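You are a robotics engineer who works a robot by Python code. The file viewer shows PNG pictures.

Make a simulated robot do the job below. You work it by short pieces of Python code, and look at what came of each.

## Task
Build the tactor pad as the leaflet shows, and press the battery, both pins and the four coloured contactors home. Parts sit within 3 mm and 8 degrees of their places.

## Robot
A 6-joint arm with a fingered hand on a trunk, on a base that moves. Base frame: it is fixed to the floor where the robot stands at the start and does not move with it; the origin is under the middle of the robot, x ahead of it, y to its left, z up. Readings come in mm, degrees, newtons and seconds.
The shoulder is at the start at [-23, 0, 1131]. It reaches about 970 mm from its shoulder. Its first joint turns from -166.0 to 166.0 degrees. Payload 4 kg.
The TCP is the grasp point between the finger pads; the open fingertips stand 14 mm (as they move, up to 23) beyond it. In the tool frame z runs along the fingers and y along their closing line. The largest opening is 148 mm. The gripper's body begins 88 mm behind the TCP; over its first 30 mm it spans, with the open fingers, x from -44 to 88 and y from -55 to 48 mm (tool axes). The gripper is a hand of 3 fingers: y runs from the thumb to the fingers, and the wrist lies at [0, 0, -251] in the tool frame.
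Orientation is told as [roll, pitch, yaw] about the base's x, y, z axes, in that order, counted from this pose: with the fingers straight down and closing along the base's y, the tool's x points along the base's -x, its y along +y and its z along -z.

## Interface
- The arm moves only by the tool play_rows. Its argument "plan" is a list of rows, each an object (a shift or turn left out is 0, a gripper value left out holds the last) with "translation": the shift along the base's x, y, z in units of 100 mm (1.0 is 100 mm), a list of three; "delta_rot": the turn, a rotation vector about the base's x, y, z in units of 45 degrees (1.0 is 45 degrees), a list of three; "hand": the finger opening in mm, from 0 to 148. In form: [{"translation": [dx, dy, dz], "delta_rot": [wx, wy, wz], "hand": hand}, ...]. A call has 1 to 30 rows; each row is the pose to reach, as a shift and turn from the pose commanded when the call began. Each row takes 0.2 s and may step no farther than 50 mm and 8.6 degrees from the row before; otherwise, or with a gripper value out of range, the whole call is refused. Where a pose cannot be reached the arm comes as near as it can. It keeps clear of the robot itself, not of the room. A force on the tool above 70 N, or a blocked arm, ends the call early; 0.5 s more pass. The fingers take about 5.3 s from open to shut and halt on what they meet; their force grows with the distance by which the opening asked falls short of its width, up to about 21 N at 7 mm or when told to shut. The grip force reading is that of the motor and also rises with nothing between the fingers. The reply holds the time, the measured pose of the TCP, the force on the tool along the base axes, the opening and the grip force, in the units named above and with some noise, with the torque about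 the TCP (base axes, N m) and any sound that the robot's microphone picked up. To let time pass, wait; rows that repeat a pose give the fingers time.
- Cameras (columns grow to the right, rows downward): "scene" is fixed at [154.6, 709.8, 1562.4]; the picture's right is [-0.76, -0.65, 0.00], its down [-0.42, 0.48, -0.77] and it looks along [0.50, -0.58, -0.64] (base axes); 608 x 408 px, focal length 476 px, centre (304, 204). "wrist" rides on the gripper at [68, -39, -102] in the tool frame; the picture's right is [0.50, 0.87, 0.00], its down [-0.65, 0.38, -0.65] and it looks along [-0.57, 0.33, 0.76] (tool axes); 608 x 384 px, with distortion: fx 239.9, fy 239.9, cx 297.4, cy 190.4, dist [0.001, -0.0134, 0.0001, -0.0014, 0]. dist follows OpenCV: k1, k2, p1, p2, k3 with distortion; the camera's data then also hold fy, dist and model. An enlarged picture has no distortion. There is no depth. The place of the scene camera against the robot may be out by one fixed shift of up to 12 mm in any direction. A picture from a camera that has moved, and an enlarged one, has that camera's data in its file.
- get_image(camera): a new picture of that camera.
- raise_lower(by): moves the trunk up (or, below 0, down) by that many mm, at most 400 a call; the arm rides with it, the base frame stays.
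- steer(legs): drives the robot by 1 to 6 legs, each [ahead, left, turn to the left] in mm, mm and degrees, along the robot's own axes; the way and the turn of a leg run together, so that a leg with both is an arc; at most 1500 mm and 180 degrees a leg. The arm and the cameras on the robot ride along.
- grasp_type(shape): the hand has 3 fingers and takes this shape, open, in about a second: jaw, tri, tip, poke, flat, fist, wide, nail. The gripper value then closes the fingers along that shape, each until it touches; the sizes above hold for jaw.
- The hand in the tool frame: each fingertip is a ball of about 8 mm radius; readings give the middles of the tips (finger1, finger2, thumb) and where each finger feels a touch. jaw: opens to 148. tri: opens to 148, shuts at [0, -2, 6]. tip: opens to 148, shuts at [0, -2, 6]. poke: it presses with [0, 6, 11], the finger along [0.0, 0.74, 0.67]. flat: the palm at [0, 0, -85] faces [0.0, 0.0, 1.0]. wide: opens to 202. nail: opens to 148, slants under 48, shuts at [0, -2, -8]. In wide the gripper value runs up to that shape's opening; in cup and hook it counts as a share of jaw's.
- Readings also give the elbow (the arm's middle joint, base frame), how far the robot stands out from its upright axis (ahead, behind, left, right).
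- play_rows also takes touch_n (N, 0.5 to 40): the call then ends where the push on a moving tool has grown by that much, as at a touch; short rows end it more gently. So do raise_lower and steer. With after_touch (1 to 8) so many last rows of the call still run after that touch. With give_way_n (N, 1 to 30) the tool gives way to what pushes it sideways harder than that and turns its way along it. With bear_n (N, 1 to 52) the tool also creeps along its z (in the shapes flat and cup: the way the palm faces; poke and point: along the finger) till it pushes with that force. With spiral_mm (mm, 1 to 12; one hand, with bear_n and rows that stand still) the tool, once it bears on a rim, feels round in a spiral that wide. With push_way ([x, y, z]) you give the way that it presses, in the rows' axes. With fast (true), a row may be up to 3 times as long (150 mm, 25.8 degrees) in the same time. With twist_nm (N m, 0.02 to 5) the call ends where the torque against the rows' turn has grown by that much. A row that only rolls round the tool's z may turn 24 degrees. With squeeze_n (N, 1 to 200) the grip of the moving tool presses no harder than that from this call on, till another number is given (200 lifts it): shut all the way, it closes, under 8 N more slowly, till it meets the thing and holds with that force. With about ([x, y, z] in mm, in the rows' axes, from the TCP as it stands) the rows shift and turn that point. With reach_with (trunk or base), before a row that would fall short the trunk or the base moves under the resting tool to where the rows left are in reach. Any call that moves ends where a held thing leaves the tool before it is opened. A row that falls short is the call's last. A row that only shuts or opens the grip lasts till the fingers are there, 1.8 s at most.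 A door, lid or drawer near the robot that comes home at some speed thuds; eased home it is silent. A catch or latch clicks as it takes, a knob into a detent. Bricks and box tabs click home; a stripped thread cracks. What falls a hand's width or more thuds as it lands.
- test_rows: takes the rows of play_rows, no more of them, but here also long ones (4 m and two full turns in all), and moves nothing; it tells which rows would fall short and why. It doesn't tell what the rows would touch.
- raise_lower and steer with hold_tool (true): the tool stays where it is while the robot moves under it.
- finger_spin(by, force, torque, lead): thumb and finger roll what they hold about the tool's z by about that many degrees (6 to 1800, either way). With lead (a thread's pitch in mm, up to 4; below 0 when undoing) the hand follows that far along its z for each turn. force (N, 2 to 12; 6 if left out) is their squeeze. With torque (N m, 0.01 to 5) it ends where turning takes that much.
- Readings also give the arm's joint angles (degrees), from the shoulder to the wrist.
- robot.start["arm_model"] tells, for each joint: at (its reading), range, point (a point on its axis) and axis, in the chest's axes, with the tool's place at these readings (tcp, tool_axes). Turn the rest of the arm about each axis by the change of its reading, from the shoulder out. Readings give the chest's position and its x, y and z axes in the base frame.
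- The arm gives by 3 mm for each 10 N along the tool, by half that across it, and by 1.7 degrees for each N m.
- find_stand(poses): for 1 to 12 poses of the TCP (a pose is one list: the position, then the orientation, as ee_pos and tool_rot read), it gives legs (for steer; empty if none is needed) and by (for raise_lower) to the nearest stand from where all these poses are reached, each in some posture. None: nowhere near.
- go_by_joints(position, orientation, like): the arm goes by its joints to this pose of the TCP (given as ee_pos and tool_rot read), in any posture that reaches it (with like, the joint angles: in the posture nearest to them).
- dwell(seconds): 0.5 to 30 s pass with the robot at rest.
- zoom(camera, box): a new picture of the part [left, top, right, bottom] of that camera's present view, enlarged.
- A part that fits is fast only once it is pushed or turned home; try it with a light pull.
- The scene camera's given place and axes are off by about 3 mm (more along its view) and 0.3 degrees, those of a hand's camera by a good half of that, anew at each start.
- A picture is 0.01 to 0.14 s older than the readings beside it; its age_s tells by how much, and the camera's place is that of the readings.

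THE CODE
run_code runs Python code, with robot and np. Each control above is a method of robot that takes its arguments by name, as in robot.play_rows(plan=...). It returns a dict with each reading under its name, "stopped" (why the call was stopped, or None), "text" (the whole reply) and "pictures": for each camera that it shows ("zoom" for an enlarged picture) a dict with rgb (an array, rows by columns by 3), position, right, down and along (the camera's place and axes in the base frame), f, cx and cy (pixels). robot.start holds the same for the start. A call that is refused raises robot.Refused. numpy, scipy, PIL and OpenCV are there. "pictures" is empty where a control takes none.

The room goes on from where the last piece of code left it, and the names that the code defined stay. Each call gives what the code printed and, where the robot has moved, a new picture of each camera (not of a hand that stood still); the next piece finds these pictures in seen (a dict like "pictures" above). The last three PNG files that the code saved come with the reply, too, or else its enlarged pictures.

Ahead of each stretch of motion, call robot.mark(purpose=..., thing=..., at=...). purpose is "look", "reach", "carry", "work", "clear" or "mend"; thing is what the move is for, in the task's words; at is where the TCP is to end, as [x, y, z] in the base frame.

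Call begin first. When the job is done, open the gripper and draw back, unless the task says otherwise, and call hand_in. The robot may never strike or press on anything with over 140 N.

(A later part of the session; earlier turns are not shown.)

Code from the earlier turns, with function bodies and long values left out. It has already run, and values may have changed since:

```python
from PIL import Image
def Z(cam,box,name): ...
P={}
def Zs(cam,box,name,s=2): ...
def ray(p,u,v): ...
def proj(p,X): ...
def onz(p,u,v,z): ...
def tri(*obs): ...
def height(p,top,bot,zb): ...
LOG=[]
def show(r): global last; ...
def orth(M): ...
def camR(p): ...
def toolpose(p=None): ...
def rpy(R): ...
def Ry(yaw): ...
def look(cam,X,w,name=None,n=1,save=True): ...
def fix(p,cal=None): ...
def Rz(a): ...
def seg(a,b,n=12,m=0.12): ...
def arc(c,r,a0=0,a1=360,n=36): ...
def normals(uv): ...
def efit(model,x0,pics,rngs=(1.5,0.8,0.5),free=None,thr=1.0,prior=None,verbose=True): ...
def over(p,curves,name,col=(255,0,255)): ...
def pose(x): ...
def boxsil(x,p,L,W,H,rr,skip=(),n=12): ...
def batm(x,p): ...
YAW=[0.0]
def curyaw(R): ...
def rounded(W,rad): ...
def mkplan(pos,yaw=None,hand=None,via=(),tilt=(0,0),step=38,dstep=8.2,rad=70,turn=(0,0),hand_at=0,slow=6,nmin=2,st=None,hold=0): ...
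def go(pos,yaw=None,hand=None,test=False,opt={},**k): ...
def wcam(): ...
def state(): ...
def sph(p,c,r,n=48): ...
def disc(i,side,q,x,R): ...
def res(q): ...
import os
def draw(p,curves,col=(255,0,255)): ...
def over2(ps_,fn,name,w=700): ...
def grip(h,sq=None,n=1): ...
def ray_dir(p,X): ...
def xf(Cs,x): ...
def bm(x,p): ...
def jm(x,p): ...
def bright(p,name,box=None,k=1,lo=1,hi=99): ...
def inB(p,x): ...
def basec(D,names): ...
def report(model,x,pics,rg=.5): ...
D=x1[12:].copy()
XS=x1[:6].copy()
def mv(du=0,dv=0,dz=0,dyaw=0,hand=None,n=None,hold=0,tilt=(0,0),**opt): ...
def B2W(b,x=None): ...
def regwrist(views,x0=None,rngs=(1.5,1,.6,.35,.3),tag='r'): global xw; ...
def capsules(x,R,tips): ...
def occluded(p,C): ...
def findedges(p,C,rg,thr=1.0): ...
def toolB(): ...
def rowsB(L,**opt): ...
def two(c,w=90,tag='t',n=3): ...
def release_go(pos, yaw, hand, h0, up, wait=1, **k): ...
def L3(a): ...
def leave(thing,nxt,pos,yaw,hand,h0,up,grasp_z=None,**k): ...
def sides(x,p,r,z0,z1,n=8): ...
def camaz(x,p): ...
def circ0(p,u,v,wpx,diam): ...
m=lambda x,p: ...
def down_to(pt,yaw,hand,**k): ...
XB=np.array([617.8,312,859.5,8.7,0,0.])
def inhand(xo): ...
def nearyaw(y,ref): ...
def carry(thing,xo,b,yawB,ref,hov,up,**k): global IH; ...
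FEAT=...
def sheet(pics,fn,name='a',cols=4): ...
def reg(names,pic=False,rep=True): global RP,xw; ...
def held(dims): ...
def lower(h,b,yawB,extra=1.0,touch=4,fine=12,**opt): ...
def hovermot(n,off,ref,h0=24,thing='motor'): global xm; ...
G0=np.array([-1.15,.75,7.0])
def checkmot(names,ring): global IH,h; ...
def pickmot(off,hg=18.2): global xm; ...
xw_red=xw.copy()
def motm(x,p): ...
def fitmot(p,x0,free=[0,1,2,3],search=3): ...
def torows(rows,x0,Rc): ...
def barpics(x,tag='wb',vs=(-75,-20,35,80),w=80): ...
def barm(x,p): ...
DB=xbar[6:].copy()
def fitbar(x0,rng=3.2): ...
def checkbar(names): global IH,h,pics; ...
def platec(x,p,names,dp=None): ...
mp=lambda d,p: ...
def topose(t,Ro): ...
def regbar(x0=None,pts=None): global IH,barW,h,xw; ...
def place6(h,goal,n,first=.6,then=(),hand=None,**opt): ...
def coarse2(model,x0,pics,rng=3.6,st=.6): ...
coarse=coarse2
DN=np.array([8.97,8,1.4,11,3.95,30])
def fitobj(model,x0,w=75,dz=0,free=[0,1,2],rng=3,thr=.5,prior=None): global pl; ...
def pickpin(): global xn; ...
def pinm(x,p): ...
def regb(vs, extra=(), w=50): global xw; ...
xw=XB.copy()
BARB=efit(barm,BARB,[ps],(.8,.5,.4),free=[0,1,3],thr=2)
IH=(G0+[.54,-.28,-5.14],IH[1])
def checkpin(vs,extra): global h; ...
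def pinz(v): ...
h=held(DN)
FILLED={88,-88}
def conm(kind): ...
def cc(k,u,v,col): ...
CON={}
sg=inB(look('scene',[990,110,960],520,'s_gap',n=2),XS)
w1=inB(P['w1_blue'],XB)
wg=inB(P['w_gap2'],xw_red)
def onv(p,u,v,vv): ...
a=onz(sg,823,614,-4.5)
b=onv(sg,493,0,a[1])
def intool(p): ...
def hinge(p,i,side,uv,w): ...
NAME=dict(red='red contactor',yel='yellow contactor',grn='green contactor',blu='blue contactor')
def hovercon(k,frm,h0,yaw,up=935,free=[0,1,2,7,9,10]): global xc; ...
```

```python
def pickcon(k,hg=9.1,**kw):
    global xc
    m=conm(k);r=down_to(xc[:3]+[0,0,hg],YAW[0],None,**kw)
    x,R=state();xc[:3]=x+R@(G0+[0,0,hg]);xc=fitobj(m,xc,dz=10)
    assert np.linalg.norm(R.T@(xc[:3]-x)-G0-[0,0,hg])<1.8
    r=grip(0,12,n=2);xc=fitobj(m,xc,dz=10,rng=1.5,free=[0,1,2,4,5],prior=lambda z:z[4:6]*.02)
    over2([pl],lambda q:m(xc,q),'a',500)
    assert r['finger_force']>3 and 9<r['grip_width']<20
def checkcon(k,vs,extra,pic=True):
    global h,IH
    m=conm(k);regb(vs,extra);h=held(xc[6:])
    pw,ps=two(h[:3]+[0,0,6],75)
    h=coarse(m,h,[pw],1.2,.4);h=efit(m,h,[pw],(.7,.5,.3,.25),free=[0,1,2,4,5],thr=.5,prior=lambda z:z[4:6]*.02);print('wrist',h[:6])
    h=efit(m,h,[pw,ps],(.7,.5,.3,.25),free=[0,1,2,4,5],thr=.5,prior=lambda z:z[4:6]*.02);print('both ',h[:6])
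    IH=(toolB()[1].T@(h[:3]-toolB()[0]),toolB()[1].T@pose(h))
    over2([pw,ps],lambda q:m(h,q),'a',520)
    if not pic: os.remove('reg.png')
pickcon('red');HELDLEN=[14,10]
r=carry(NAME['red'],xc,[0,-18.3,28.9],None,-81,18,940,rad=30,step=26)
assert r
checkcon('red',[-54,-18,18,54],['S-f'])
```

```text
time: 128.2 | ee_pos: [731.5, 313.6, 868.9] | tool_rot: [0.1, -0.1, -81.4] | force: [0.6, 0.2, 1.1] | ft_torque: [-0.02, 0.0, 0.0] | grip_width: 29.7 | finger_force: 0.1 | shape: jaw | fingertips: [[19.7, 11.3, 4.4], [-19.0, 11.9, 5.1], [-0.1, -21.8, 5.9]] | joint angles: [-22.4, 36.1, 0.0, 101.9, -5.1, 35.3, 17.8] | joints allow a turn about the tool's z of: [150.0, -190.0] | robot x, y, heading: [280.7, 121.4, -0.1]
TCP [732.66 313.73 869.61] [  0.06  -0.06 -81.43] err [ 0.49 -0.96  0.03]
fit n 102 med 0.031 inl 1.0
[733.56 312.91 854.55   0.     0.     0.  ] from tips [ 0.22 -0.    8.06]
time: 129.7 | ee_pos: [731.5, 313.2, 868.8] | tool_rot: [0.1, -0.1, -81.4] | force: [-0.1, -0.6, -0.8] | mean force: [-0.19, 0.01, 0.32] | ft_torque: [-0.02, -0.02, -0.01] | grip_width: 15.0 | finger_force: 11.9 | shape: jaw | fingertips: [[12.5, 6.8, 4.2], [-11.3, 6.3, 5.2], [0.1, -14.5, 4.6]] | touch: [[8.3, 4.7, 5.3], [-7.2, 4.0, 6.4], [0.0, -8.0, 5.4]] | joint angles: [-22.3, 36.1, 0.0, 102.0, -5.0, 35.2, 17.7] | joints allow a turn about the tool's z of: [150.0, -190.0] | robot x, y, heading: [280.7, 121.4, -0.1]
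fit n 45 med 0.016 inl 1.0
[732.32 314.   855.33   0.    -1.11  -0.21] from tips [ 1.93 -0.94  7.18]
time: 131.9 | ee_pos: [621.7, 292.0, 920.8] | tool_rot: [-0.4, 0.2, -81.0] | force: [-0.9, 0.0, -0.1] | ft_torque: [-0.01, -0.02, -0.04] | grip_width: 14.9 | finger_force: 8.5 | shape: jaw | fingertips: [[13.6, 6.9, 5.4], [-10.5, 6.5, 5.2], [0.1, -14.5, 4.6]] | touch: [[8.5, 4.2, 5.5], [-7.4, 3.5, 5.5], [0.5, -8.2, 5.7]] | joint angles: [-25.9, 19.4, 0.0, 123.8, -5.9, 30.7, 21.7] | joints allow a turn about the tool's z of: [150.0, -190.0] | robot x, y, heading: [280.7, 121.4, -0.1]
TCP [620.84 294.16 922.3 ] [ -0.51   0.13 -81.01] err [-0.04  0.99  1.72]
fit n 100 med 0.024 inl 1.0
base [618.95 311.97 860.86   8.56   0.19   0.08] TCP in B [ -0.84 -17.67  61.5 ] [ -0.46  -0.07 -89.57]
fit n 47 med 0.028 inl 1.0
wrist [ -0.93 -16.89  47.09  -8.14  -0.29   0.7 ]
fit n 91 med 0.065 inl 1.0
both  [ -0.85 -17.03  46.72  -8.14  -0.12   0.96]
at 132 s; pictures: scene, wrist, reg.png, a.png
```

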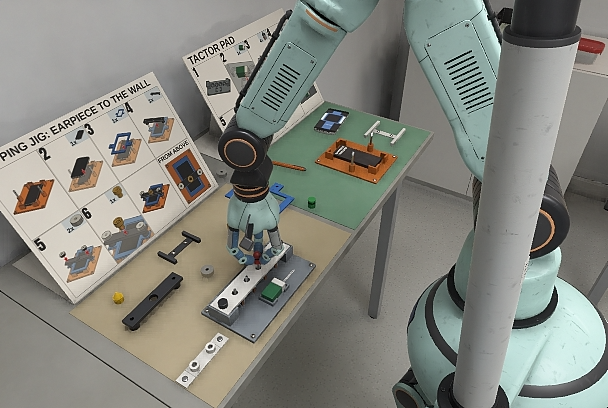

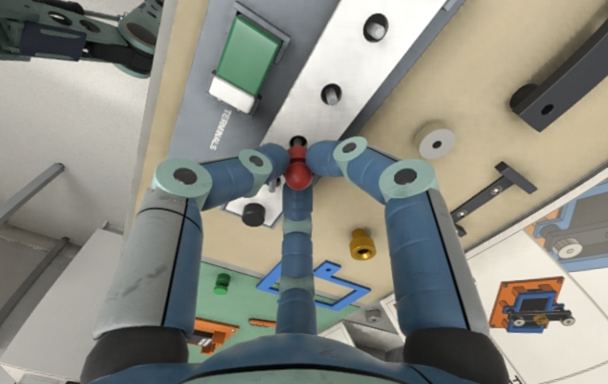

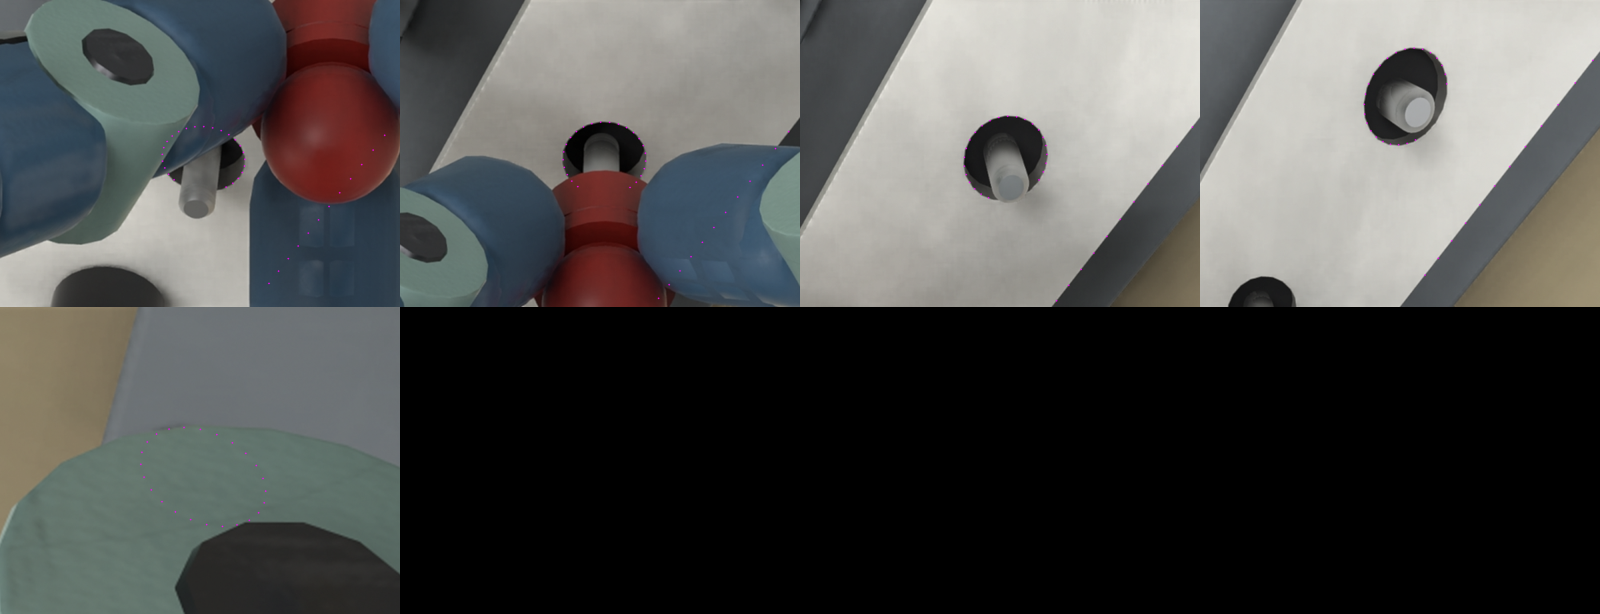

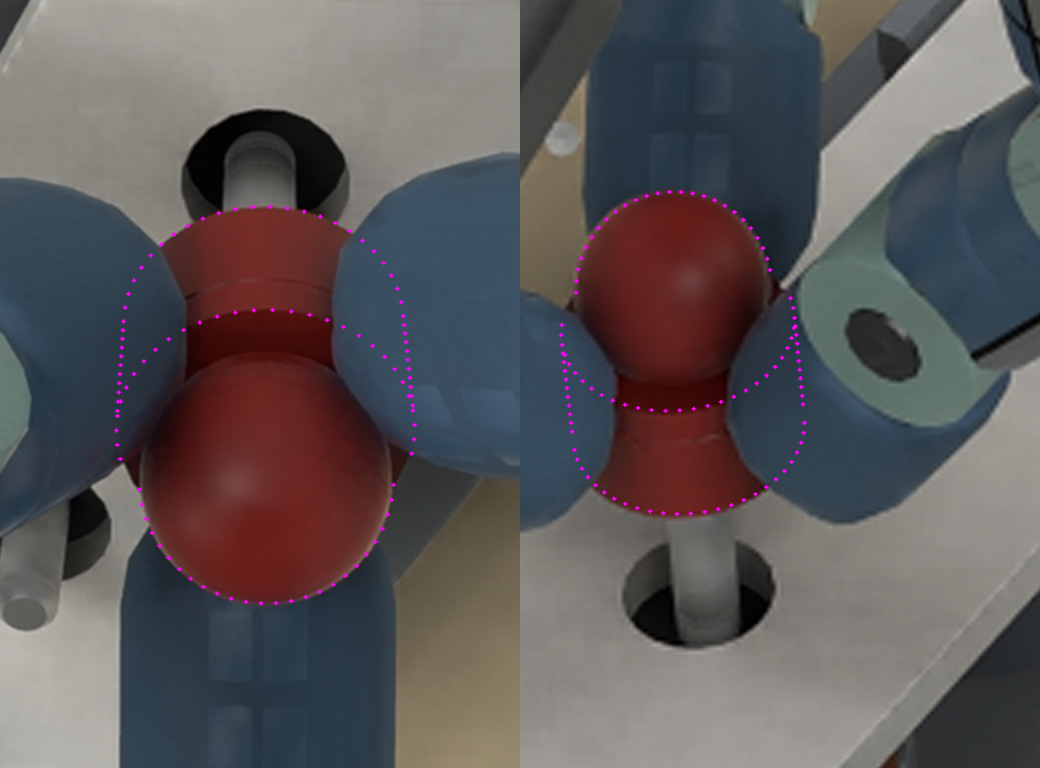

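```python
r=lower(h,[-.25,-18.3,28.9],None,extra=0,touch=5,fine=11)
FILLED|={-18};checkcon('red',[-54,18,54],[],False)
```

```text
shift [  0.6   -1.27 -17.82] 0
time: 134.1 | ee_pos: [622.1, 292.3, 905.6] | tool_rot: [-0.4, 0.2, -80.9] | force: [0.2, 0.7, 1.0] | ft_torque: [-0.01, -0.01, -0.01] | grip_width: 15.5 | finger_force: 11.8 | shape: jaw | fingertips: [[12.7, 6.9, 4.5], [-10.8, 6.1, 5.0], [0.1, -14.5, 4.6]] | touch: [[9.5, 4.1, 6.0], [-6.9, 3.8, 5.4], [-0.1, -8.4, 5.8]] | joint angles: [-25.7, 21.6, 0.0, 123.9, -6.2, 28.5, 21.9] | joints allow a turn about the tool's z of: [150.0, -190.0] | robot x, y, heading: [280.7, 121.4, -0.1] | heard: snap | stopped in row 7: the force on the tool changed by as much as was asked; the commanded pose now lies on the row's line, as far along as the tool got
TCP B [  0.3  -17.55  45.05] [ -0.39   0.01 -89.49]
fit n 87 med 0.017 inl 1.0
base [619.42 312.36 860.25   8.57   0.19   0.14] TCP in B [ -0.27 -17.87  45.66] [ -0.33   0.01 -89.51]
fit n 46 med 0.018 inl 0.98
wrist [ -0.42 -16.96  31.69  -8.08   0.33   0.54]
fit n 89 med 0.051 inl 1.0
both  [ -0.24 -17.23  31.04  -8.08   0.69   0.72]
at 134 s; pictures: scene, wrist, a.png
```

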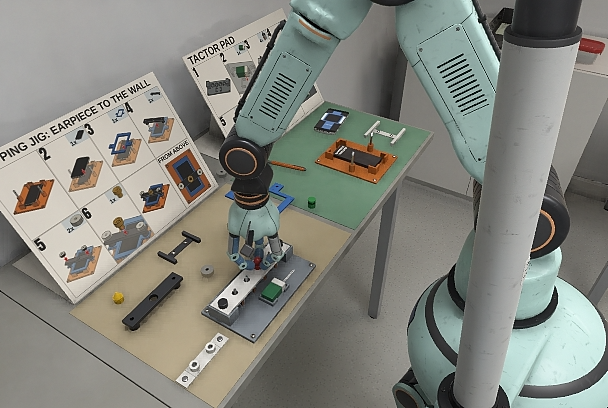

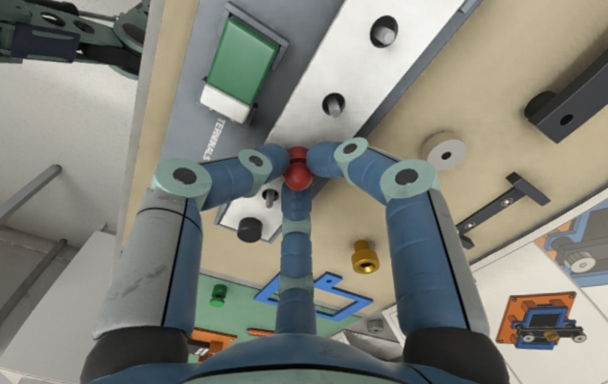

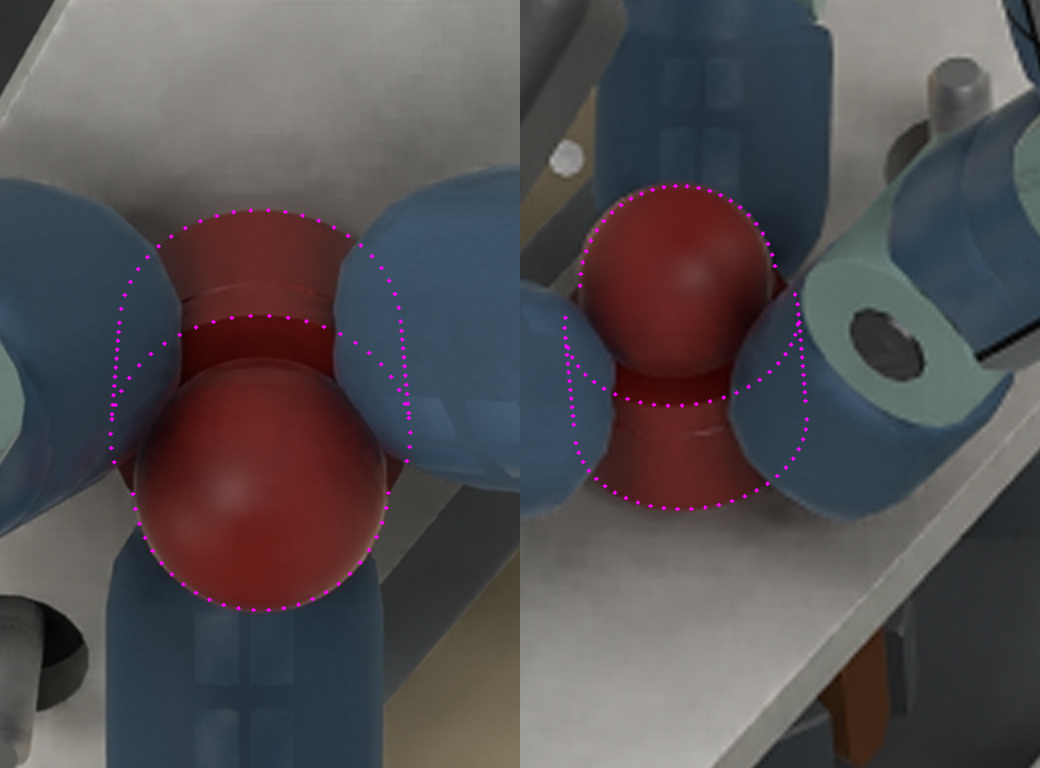

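```python
def conz(k,tag=''):
    m=conm(k);ps=inB(look('scene',B2W(h[:3]+[0,0,8],XS),90,'ts',n=3,save=False),XS);ps['occ']=capsules(*toolB(),last['fingertips'])
    y=efit(m,h,[ps],(1.5,1,.6,.4),free=[2],thr=.5,verbose=False);print(tag,'z by scene',round(y[2],2));return y
def presspull(k,depth=5.5):
    x,R=state();robot.mark(purpose='work',thing=NAME[k],at=L3(x-[0,0,1]))
    r=rowsB([(0,0,-z) for z in list(np.linspace(0,depth,int(depth/1.5)+1)[1:])+[depth]*2],touch_n=22);conz(k,'pressed')
    fz=(r.get('mean force') or r['force'])[2];up=fz*.34+2.8
    r=rowsB([(0,0,up/2),(0,0,up),(0,0,up),(0,0,up)]);y=conz(k,'pulled')
    over2([inB(P['ts'],XS)],lambda q:conm(k)(y,q),'a',500)
presspull('red')
```

```text
time: 135.2 | ee_pos: [622.0, 292.3, 903.6] | tool_rot: [-0.2, 0.1, -80.9] | force: [0.2, 1.3, 13.0] | mean force: [0.1, 1.29, 12.29] | ft_torque: [0.06, -0.09, 0.0] | grip_width: 16.1 | finger_force: 12.1 | shape: jaw | fingertips: [[13.5, 8.1, 5.4], [-10.8, 6.1, 5.0], [-0.2, -13.8, 5.2]] | touch: [[9.3, 4.7, 6.1], [-6.7, 4.0, 6.3], [0.6, -7.9, 6.1]] | joint angles: [-25.6, 21.8, 0.0, 124.1, -6.2, 27.9, 21.8] | joints allow a turn about the tool's z of: [150.0, -190.0] | robot x, y, heading: [280.7, 121.4, -0.1]
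TCP B [ -1.16 -18.86  43.08] [ -0.21   0.07 -89.54]
pressed z by scene 30.61
time: 136.3 | ee_pos: [623.3, 290.7, 906.1] | tool_rot: [-0.5, 0.2, -80.9] | force: [0.1, 0.5, -2.8] | mean force: [-0.3, 0.68, -2.25] | ft_torque: [0.01, -0.01, 0.02] | grip_width: 15.8 | finger_force: 12.3 | shape: jaw | fingertips: [[14.0, 6.4, 4.4], [-10.9, 7.0, 5.3], [-0.3, -14.1, 5.5]] | touch: [[9.2, 5.1, 4.8], [-6.0, 3.6, 6.1], [-0.2, -7.3, 4.7]] | joint angles: [-25.6, 21.4, 0.0, 124.1, -6.2, 28.5, 21.8] | joints allow a turn about the tool's z of: [150.0, -190.0] | robot x, y, heading: [280.7, 121.4, -0.1]
TCP B [ -0.04 -19.29  46.08] [ -0.33  -0.09 -89.49]
pulled z by scene 31.59
at 136 s; pictures: scene, wrist, a.png
```

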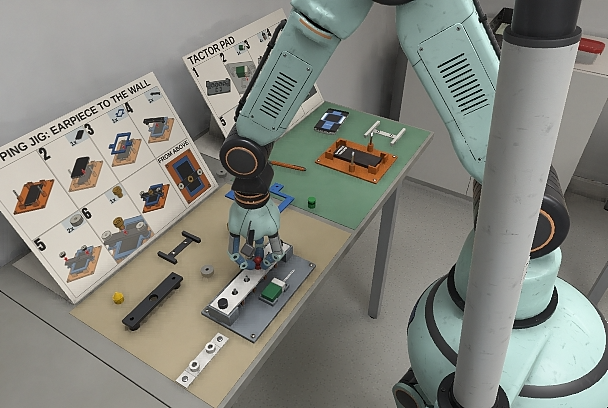

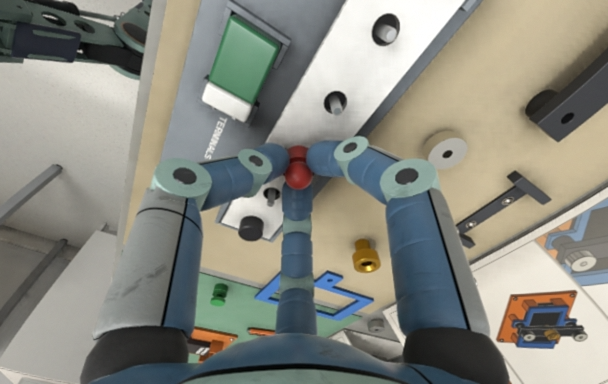

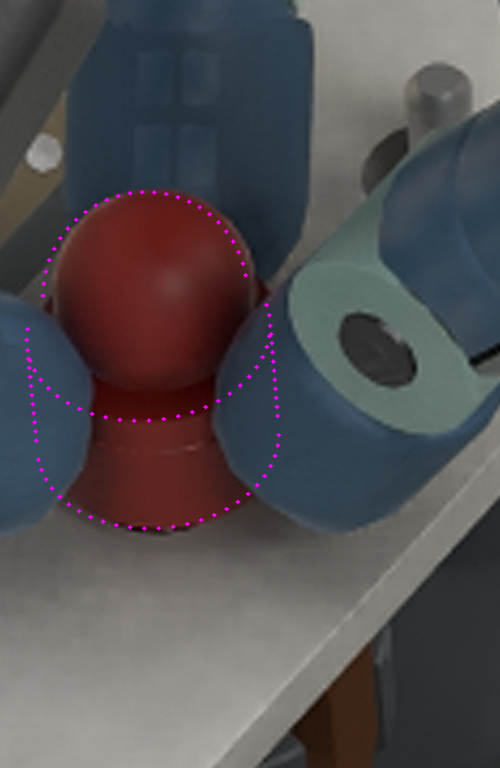

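```python
CON['red'][6:]=xc[6:];CON['yel'][6:]=[8.97,11.43,9,1.2,23.45];CON['grn'][6:]=[8.97,11.43,9,8.97,21.5]
hovercon('yel',NAME['red'],25,-81,up=950,free=[0,1,2,9,10])
Image.open('a.png').save('b.png')
pickcon('yel',9.7)
r=carry(NAME['yel'],xc,[0,54,30.7],None,-81,15,945,rad=30,step=28)
assert r
checkcon('yel',[-54,18,54],['S+f','S+b'])
```

```text
time: 137.6 | ee_pos: [622.8, 291.7, 907.8] | tool_rot: [-0.5, 0.2, -80.9] | force: [-0.2, 0.1, -0.1] | mean force: [-0.16, 0.2, -0.65] | ft_torque: [0.03, 0.0, 0.0] | grip_width: 25.9 | finger_force: 0.1 | shape: jaw | fingertips: [[17.2, 9.8, 5.7], [-17.4, 10.4, 4.9], [-0.4, -19.6, 5.2]] | joint angles: [-25.6, 21.3, 0.0, 124.0, -6.1, 28.6, 21.7] | joints allow a turn about the tool's z of: [150.0, -190.0] | robot x, y, heading: [280.7, 121.4, -0.1]
time: 141.1 | ee_pos: [784.7, 499.7, 889.2] | tool_rot: [0.2, -0.3, -80.9] | force: [0.4, -0.6, -0.5] | ft_torque: [0.02, 0.01, 0.0] | grip_width: 27.2 | finger_force: 0.0 | shape: jaw | fingertips: [[18.5, 11.2, 6.5], [-19.0, 11.5, 5.8], [-0.2, -22.5, 6.1]] | joint angles: [-36.2, 52.6, 0.0, 64.3, -5.4, 57.2, 29.8] | joints allow a turn about the tool's z of: [140.0, -200.0] | robot x, y, heading: [280.7, 121.4, -0.1]
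TCP [785.22 500.46 889.52] [  0.18  -0.08 -80.92] err [-0.13 -1.08  1.22]
fit n 94 med 0.016 inl 1.0
[785.45 501.57 854.11   0.     0.     0.  ] from tips [ 2.26 -0.45 28.41]
[ 8.97 11.43  9.    1.2  23.42]
time: 141.8 | ee_pos: [783.4, 502.0, 870.9] | tool_rot: [0.2, -0.3, -80.9] | force: [-0.6, -0.8, 0.6] | ft_torque: [0.01, 0.02, 0.0] | grip_width: 27.2 | finger_force: 0.0 | shape: jaw | fingertips: [[18.5, 11.2, 6.5], [-19.0, 11.5, 5.8], [-0.2, -22.5, 6.1]] | joint angles: [-36.3, 54.4, 0.0, 64.1, -5.5, 55.6, 30.1] | joints allow a turn about the tool's z of: [140.0, -200.0] | robot x, y, heading: [280.7, 121.4, -0.1]
TCP [784.36 503.55 871.59] [  0.2   -0.04 -80.9 ] err [-0.18  0.97  0.77]
fit n 94 med 0.019 inl 1.0
[786.02 502.32 854.77   0.     0.     0.  ] from tips [-0.32  0.63  9.82]
time: 142.9 | ee_pos: [783.4, 501.9, 871.0] | tool_rot: [0.2, -0.2, -80.9] | force: [-0.9, 0.8, 0.9] | mean force: [-0.22, -0.04, 0.28] | ft_torque: [-0.02, -0.01, 0.01] | grip_width: 13.8 | finger_force: 11.9 | shape: jaw | fingertips: [[13.5, 7.7, 5.2], [-12.2, 6.3, 4.5], [0.1, -11.9, 4.7]] | touch: [[9.0, 5.8, 5.9], [-7.1, 5.3, 6.2], [0.7, -7.2, 5.5]] | joint angles: [-36.3, 54.4, 0.0, 64.1, -5.5, 55.6, 30.1] | joints allow a turn about the tool's z of: [140.0, -200.0] | robot x, y, heading: [280.7, 121.4, -0.1]
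fit n 35 med 0.02 inl 1.0
[786.14 503.8  855.66   0.    -0.02   1.61] from tips [1.19 1.11 9.03]
time: 145.9 | ee_pos: [606.5, 364.5, 920.1] | tool_rot: [-0.2, 0.1, -80.9] | force: [-0.4, -0.9, 0.8] | ft_torque: [0.01, -0.01, 0.03] | grip_width: 13.7 | finger_force: 12.3 | shape: jaw | fingertips: [[13.5, 7.7, 5.2], [-11.9, 6.7, 6.4], [0.1, -11.9, 4.7]] | touch: [[8.7, 6.1, 6.1], [-7.1, 6.1, 5.6], [0.7, -6.7, 5.2]] | joint angles: [-35.5, 22.6, 0.0, 119.3, -7.5, 32.5, 32.5] | joints allow a turn about the tool's z of: [140.0, -200.0] | robot x, y, heading: [280.7, 121.4, -0.1]
TCP [606.88 365.96 920.11] [ -0.35   0.13 -80.95] err [-0.92  0.91 -1.12]
fit n 77 med 0.048 inl 0.9
base [618.38 311.58 860.62   8.6   -0.03   1.05] TCP in B [-4.31 55.62 59.29] [  0.69  -0.   -89.55]
fit n 35 med 0.016 inl 1.0
wrist [-2.07 55.87 43.14 -8.65  0.64  1.95]
fit n 68 med 0.068 inl 0.9
both  [-2.95 57.57 46.13 -8.65  0.11  2.46]
at 146 s; pictures: scene, wrist, b.png, reg.png, a.png
```

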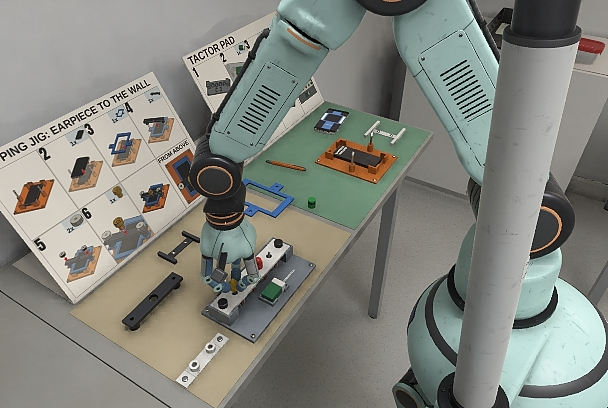

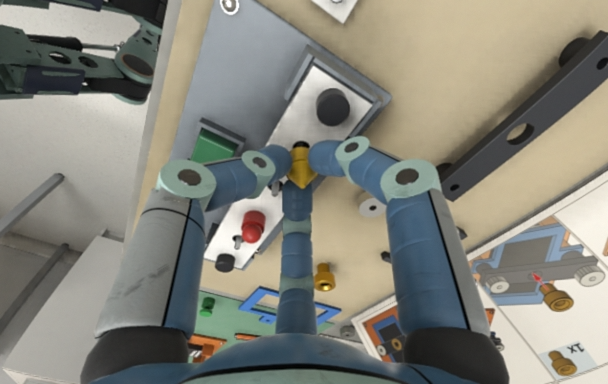

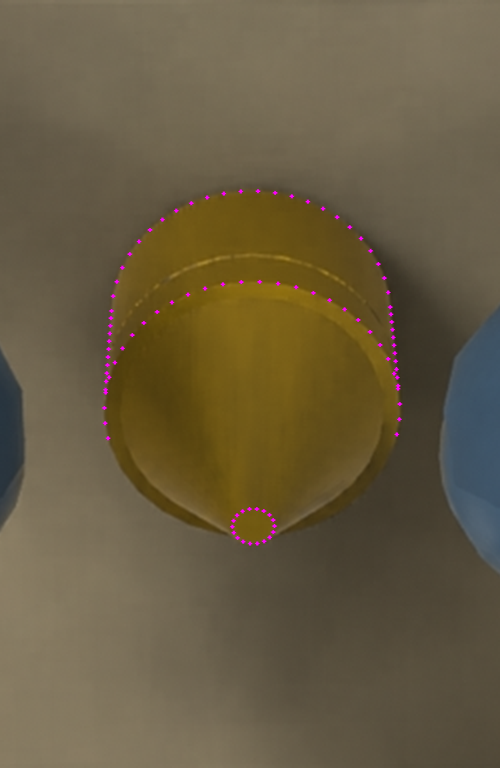

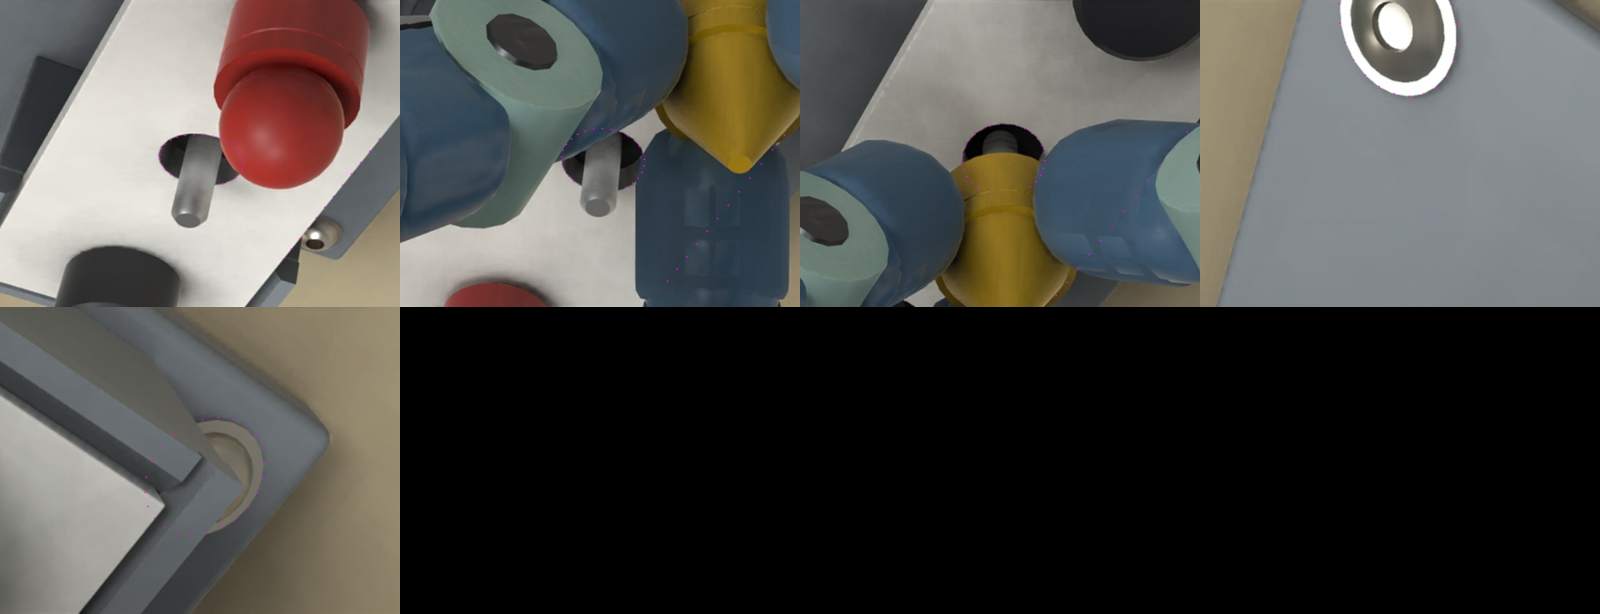

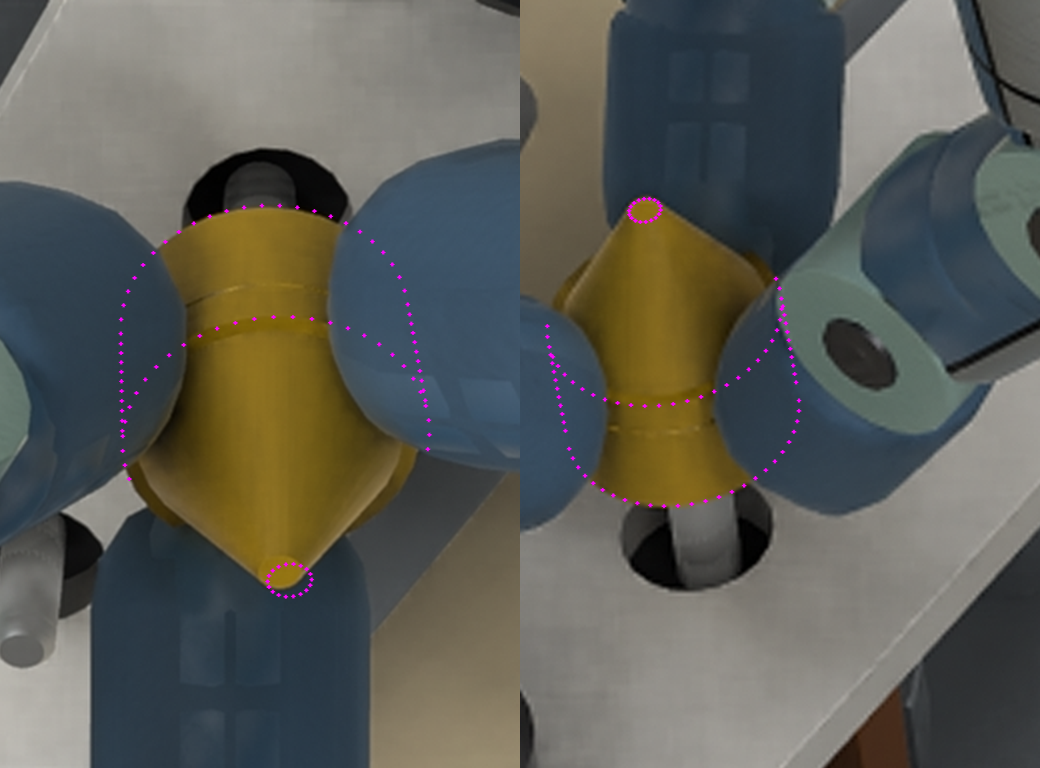

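```python
def regb(vs,extra=(),pins=()):
    global xw
    occ=capsules(*state(),last['fingertips']);x,R=state();occ.append((x+R@[0,0,-4],x+R@[0,0,HELDLEN[0]],HELDLEN[1]));pics=[]
    occ2=occ+[(B2W([0,v,36],XB),B2W([0,v,46],XB),11.5) for v in FILLED if abs(v)<80]
    for v in vs:
        p=look('wrist',B2W([0,v,27.4],XB),70,n=2);p['occ']=occ2;p['v_']=v;pics.append(p)
    for v in pins:
        p=look('wrist',B2W([0,v,33],XB),60,n=2);p['occ']=occ2;p['pin']=v;pics.append(p)
    for f in extra:
        p=look('wrist',B2W(FEAT[f][0],XB),FEAT[f][1],n=2);p['f_']=[f];p['occ']=occ;pics.append(p)
    def m(x,p):
        if 'f_' in p: return xf(basec(D,p['f_']),x)
        if 'pin' in p: return pinm(np.r_[B2W([0,p['pin'],38.35],x),x[3:6],DN],p)[:1]
        v=p['v_'];c=p.setdefault('_cb',pose(x).T@(p['position']-x[:3]));a=np.degrees(np.arctan2(c[1]-v,c[0]));o=[]
        if v not in FILLED: o+=[arc([0,v,0],DB[4],a-140,a+140,24)]
        for s in(-1,1):
            if not 0<c[0]*s-20<40: o.append(seg([s*20,max(v-17,-76),0],[s*20,min(v+17,76),0],12,0))
        return xf(xf(o,BARB),x)
    X0=np.r_[618.7,311.7,860,8.6,.15,.12]
    x=coarse(m,X0,pics,4.2,.6);x=efit(m,x,pics,(1,.7,.5,.35,.3),free=[0,1,2,3],thr=1,prior=lambda z:(z[3:4]-8.6)*.3);xw=x
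    t,R=toolB();print('base',x,'TCP in B',t,rpy(R));sheet(pics,lambda p:m(x,p),'reg',cols=min(4,len(pics)))
def checkcon(k,vs,extra,pins=(),pic=False):
    global h,IH
    m=conm(k);regb(vs,extra,pins);h=held(xc[6:])
    pw,ps=two(h[:3]+[0,0,6],75)
    h=coarse(m,h,[pw],1.2,.4);h=efit(m,h,[pw],(.7,.5,.3,.25),free=[0,1,2,4,5]+[3]*(k=='blu'),thr=.5,prior=lambda z:z[4:6]*.02);print('wrist',h[:6])
    t,R=toolB();tc=np.mean(last['fingertips'],0);print('tips centre',t+R@(G0+[tc[0],tc[1],0]),'scene at that z',efit(m,h,[ps],(.9,.6,.4,.3),free=[0,1],thr=.5,verbose=False)[:3])
    IH=(R.T@(h[:3]-t),R.T@pose(h))
    over2([pw,ps],lambda q:m(h,q),'a',520)
    if not pic: os.remove('reg.png')
IH=(G0+[1.19,1.11,9.03],IH[1])
checkcon('yel',[-54,18,54],['S+f'],[88],True)
```

```text
fit n 87 med 0.028 inl 0.93
base [618.5  311.59 860.58   8.82   0.15   0.12] TCP in B [-3.24 55.68 59.36] [ -0.26  -0.03 -89.77]
fit n 35 med 0.027 inl 1.0
wrist [-1.26 55.9  43.15 -8.88  0.59  2.82]
tips centre [-1.68 55.1  52.35] scene at that z [-1.14 55.88 43.15]
at 146 s; pictures: reg.png, a.png
```

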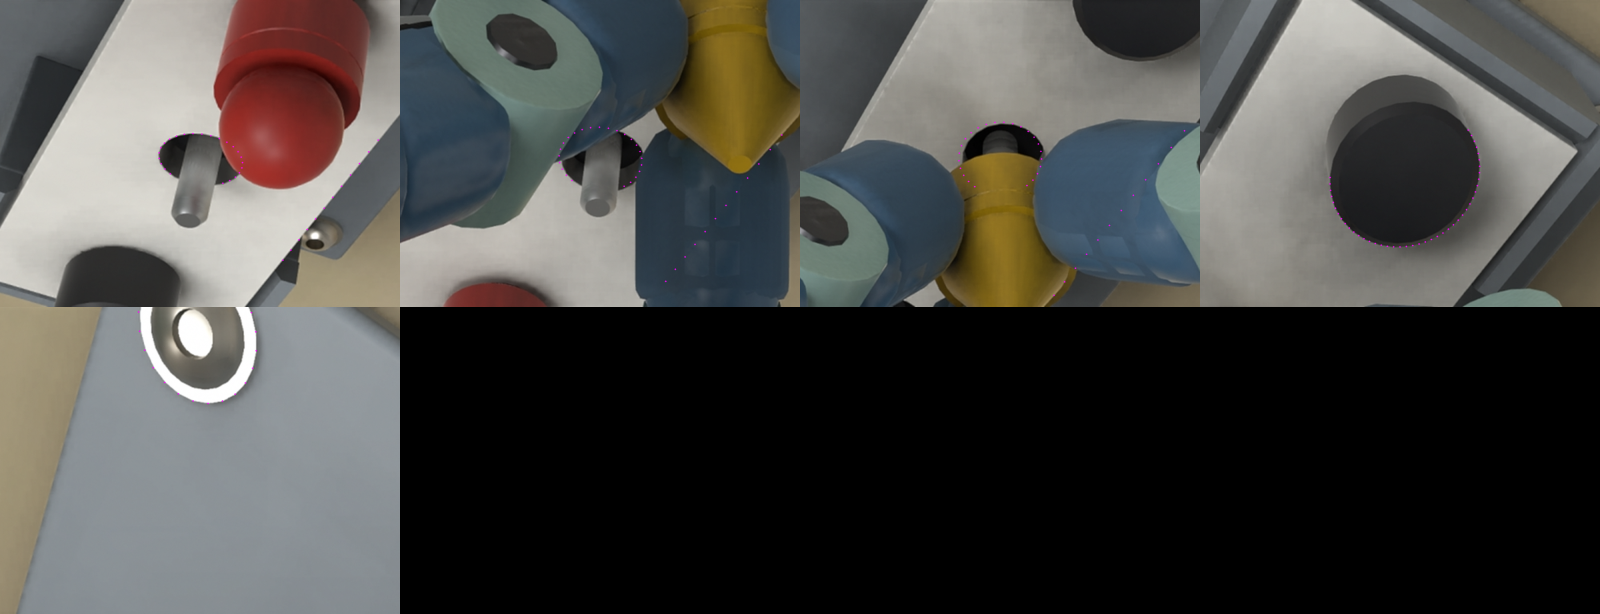

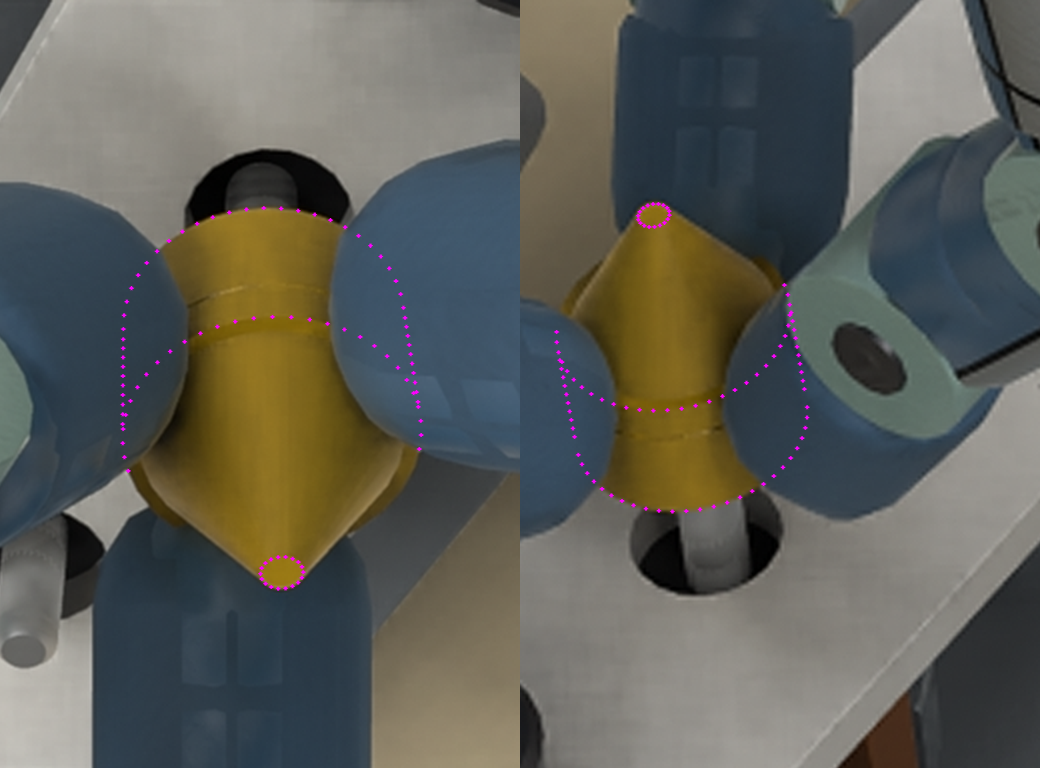

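```python
r=place6(h,[-.2,53.9,39.7,h[3],.2,.8],3,first=.67,then=(1.6,3.2,4.8,6.4,8,9.5,11),touch_n=6)
FILLED|={54};checkcon('yel',[-54,18],['S+f'],[88])
```

```text
shift [ 0.49 -1.88 -3.53] turn [-0.39 -2.02 -0.  ]
time: 148.3 | ee_pos: [607.5, 361.5, 906.0] | tool_rot: [1.6, -0.4, -81.1] | force: [-0.6, 0.4, 1.9] | ft_torque: [0.02, 0.0, 0.01] | grip_width: 13.3 | finger_force: 11.6 | shape: jaw | fingertips: [[13.5, 7.7, 5.2], [-11.9, 6.7, 6.4], [0.1, -11.9, 4.7]] | touch: [[8.9, 6.8, 5.6], [-7.5, 5.7, 6.9], [1.0, -6.9, 5.7]] | joint angles: [-35.7, 23.6, 0.0, 120.8, -10.8, 28.7, 35.8] | joints allow a turn about the tool's z of: [130.0, -210.0] | robot x, y, heading: [280.7, 121.4, -0.1]
fit n 73 med 0.028 inl 0.92
base [618.54 311.47 860.84   8.92   0.15   0.12] TCP in B [-2.03 52.61 46.85] [  1.63  -0.3  -89.77]
fit n 34 med 0.025 inl 1.0
wrist [ 0.45 52.88 30.78 -8.87  1.35  0.78]
tips centre [-0.25 52.   39.9 ] scene at that z [ 0.45 53.02 30.78]
at 148 s; pictures: scene, wrist, a.png
```

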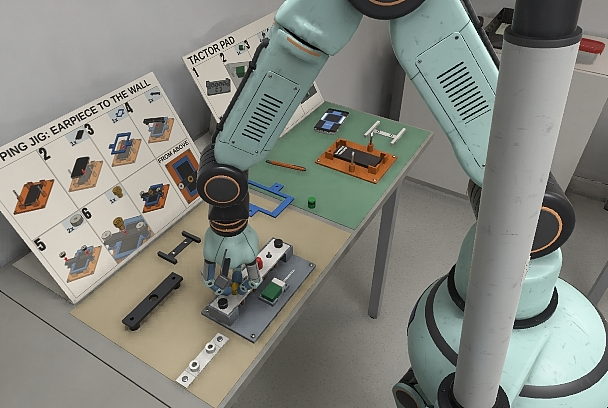

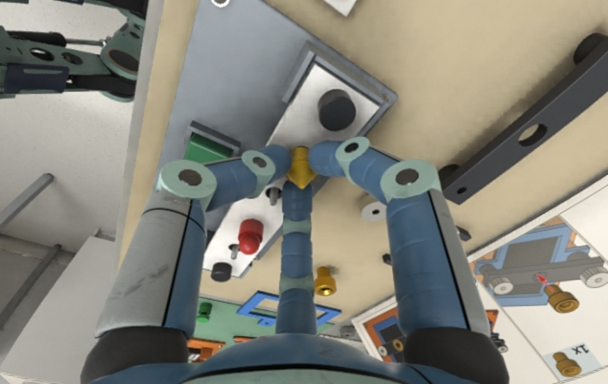

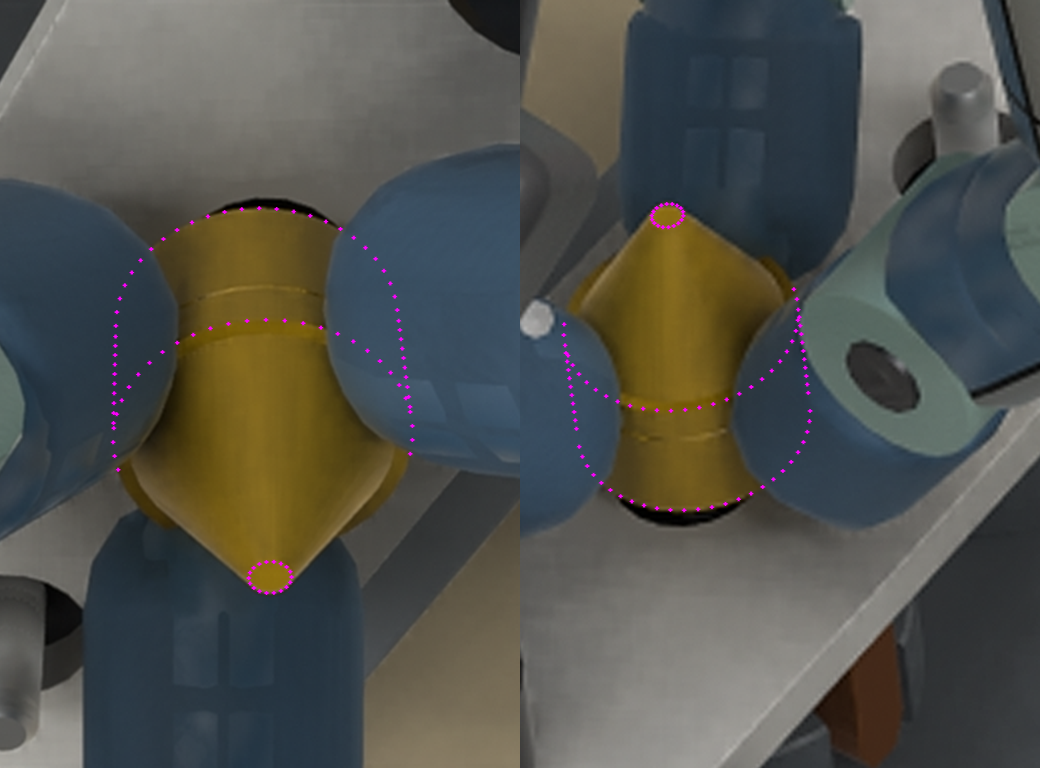

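```python
def presspull(k,depth=5.5,du=0,dv=0):
    x,R=state();robot.mark(purpose='work',thing=NAME[k],at=L3(x-[0,0,1]))
    r=rowsB([(du,dv,-z) for z in list(np.linspace(0,depth,int(depth/1.5)+1)[1:])+[depth]*2],touch_n=22);conz(k,'pressed')
    if 'snap' not in r['text'] and 'snap' not in LOG[-2]['text']: print('NO SNAP');return False
    fz=(r.get('mean force') or r['force'])[2];up=fz*.34+3.1
    r=rowsB([(0,0,up/2),(0,0,up),(0,0,up),(0,0,up)]);y=conz(k,'pulled')
    over2([inB(P['ts'],XS)],lambda q:conm(k)(y,q),'a',500);return r['mean force'][2]<-1.5
ok=presspull('yel',5.5,0,.5)
if ok: hovercon('grn',NAME['yel'],25,-81,up=950,free=[0,1,2,9,10])
```

```text
time: 149.4 | ee_pos: [608.1, 363.3, 904.1] | tool_rot: [1.7, -0.2, -81.0] | force: [-0.9, 0.5, 11.1] | mean force: [-1.04, -0.03, 11.22] | ft_torque: [0.02, -0.03, -0.02] | grip_width: 13.4 | finger_force: 12.4 | shape: jaw | fingertips: [[13.5, 7.7, 5.2], [-11.4, 7.5, 4.5], [0.1, -11.9, 4.7]] | touch: [[8.9, 5.5, 4.7], [-7.7, 6.1, 5.9], [1.1, -6.7, 6.2]] | joint angles: [-35.7, 24.0, 0.0, 120.8, -11.0, 28.3, 36.1] | joints allow a turn about the tool's z of: [130.0, -210.0] | robot x, y, heading: [280.7, 121.4, -0.1] | heard: snap
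TCP B [-1.8  54.25 42.35] [  1.82  -0.28 -89.91]
pressed z by scene 28.42
time: 150.7 | ee_pos: [607.8, 361.9, 906.2] | tool_rot: [1.5, -0.4, -81.1] | force: [-0.1, -0.4, -2.0] | mean force: [-0.63, 0.47, -2.38] | ft_torque: [-0.01, 0.01, -0.02] | grip_width: 13.8 | finger_force: 12.0 | shape: jaw | fingertips: [[13.5, 7.7, 5.2], [-11.4, 7.5, 4.5], [0.1, -11.9, 4.7]] | touch: [[9.0, 6.8, 4.7], [-6.5, 6.7, 5.4], [1.0, -7.5, 5.4]] | joint angles: [-35.8, 23.6, 0.0, 120.8, -10.9, 28.8, 36.0] | joints allow a turn about the tool's z of: [130.0, -210.0] | robot x, y, heading: [280.7, 121.4, -0.1]
TCP B [-1.55 54.1  44.34] [  1.71  -0.5  -89.91]
pulled z by scene 28.77
time: 151.9 | ee_pos: [608.6, 362.3, 907.5] | tool_rot: [1.5, -0.4, -81.1] | force: [-0.4, 0.0, 0.0] | mean force: [-0.46, 0.3, -0.95] | ft_torque: [0.01, -0.01, 0.0] | grip_width: 25.1 | finger_force: 0.1 | shape: jaw | fingertips: [[16.6, 10.0, 6.5], [-17.4, 9.6, 6.2], [0.2, -19.7, 6.7]] | joint angles: [-35.8, 23.5, 0.0, 120.8, -10.9, 28.9, 36.0] | joints allow a turn about the tool's z of: [130.0, -210.0] | robot x, y, heading: [280.7, 121.4, -0.1]
time: 155.7 | ee_pos: [683.6, 53.1, 886.6] | tool_rot: [0.2, 0.0, -81.3] | force: [0.0, -0.6, 0.8] | ft_torque: [-0.02, 0.0, -0.01] | grip_width: 29.2 | finger_force: 0.1 | shape: jaw | fingertips: [[19.6, 10.4, 6.2], [-18.9, 10.3, 6.6], [-0.2, -22.8, 6.0]] | joint angles: [8.8, 25.5, 0.0, 119.4, 2.2, 27.7, -19.3] | joints allow a turn about the tool's z of: [190.0, -150.0] | robot x, y, heading: [280.7, 121.4, -0.1]
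TCP [682.89  55.33 888.63] [  0.2   -0.17 -81.36] err [-0.81 -1.2   0.33]
fit n 116 med 0.025 inl 1.0
[685.99  56.19 853.92   0.     0.     0.  ] from tips [ 1.64  2.32 27.73]
[ 8.97 11.43  9.    8.94 21.32]
at 156 s; pictures: scene, wrist, a.png
```

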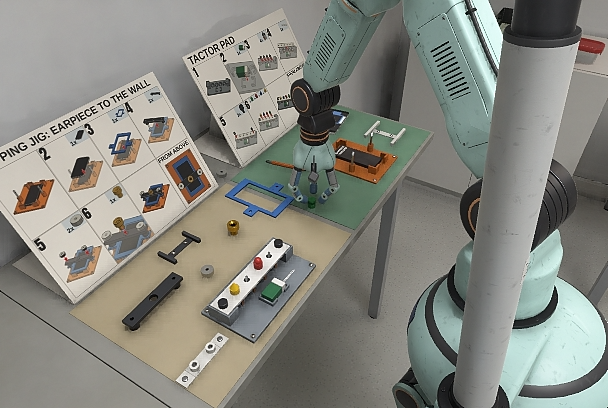

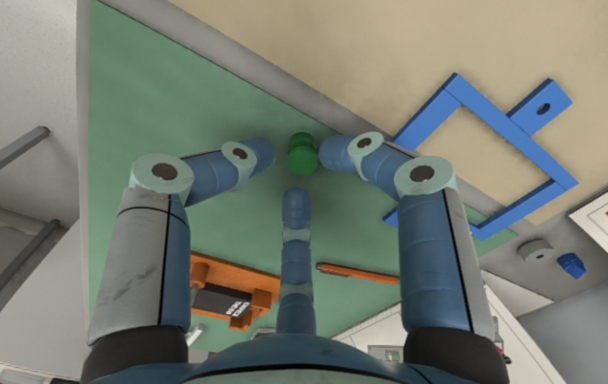

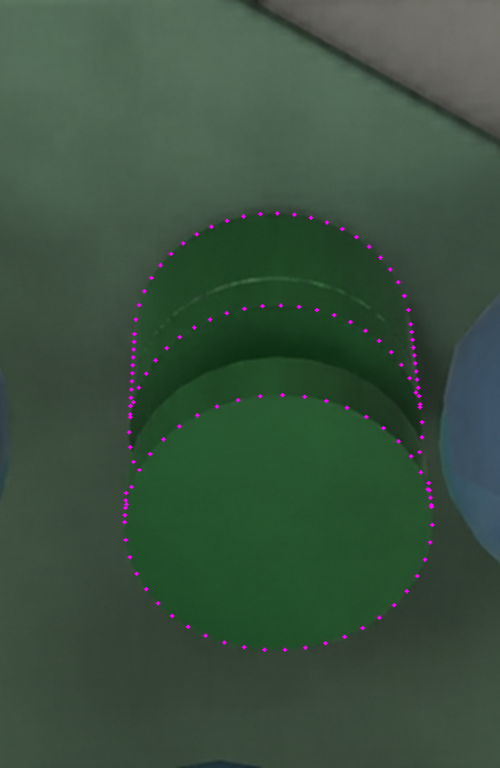

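```python
pb3=look('wrist',[975,122,862],130,'w_blue3',n=3,save=False);xg_here=xc.copy()
pickcon('grn',9.4)
r=carry(NAME['grn'],xc,[0,-54.3,30.7],None,-81,15,945,rad=30,step=28)
assert r
checkcon('grn',[-54,-18,18],['S-f'],[-88],True)
Image.fromarray(pb3['big']).save('b.png')
```

```text
time: 156.5 | ee_pos: [683.7, 56.4, 871.1] | tool_rot: [0.0, 0.4, -80.9] | force: [0.3, 0.2, 0.2] | ft_torque: [0.02, 0.02, -0.02] | grip_width: 29.2 | finger_force: 0.0 | shape: jaw | fingertips: [[19.6, 10.4, 6.2], [-18.9, 10.3, 6.6], [-0.2, -22.8, 6.0]] | joint angles: [8.5, 28.0, 0.0, 118.8, 3.0, 26.1, -20.2] | joints allow a turn about the tool's z of: [190.0, -150.0] | robot x, y, heading: [280.7, 121.4, -0.1]
TCP [684.87  58.45 871.01] [ -0.17   0.32 -80.83] err [-0.19  1.23  0.69]
fit n 129 med 0.024 inl 1.0
[686.1   56.29 853.29   0.     0.     0.  ] from tips [-1.27  0.17 10.7 ]
Traceback (most recent call last):
  File "code91", line 3, in <module>
    pickcon('grn',9.4)
    ~~~~~~~^^^^^^^^^^^
  File "code84", line 6, in pickcon
    assert np.linalg.norm(R.T@(xc[:3]-x)-G0-[0,0,hg])<1.8
           ^^^^^^^^^^^^^^^^^^^^^^^^^^^^^^^^^^^^^^^^^^^^^^
AssertionError
at 156 s; pictures: scene, wrist, 1670_zoom.png, 1671_zoom.png, 1672_zoom.png
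```

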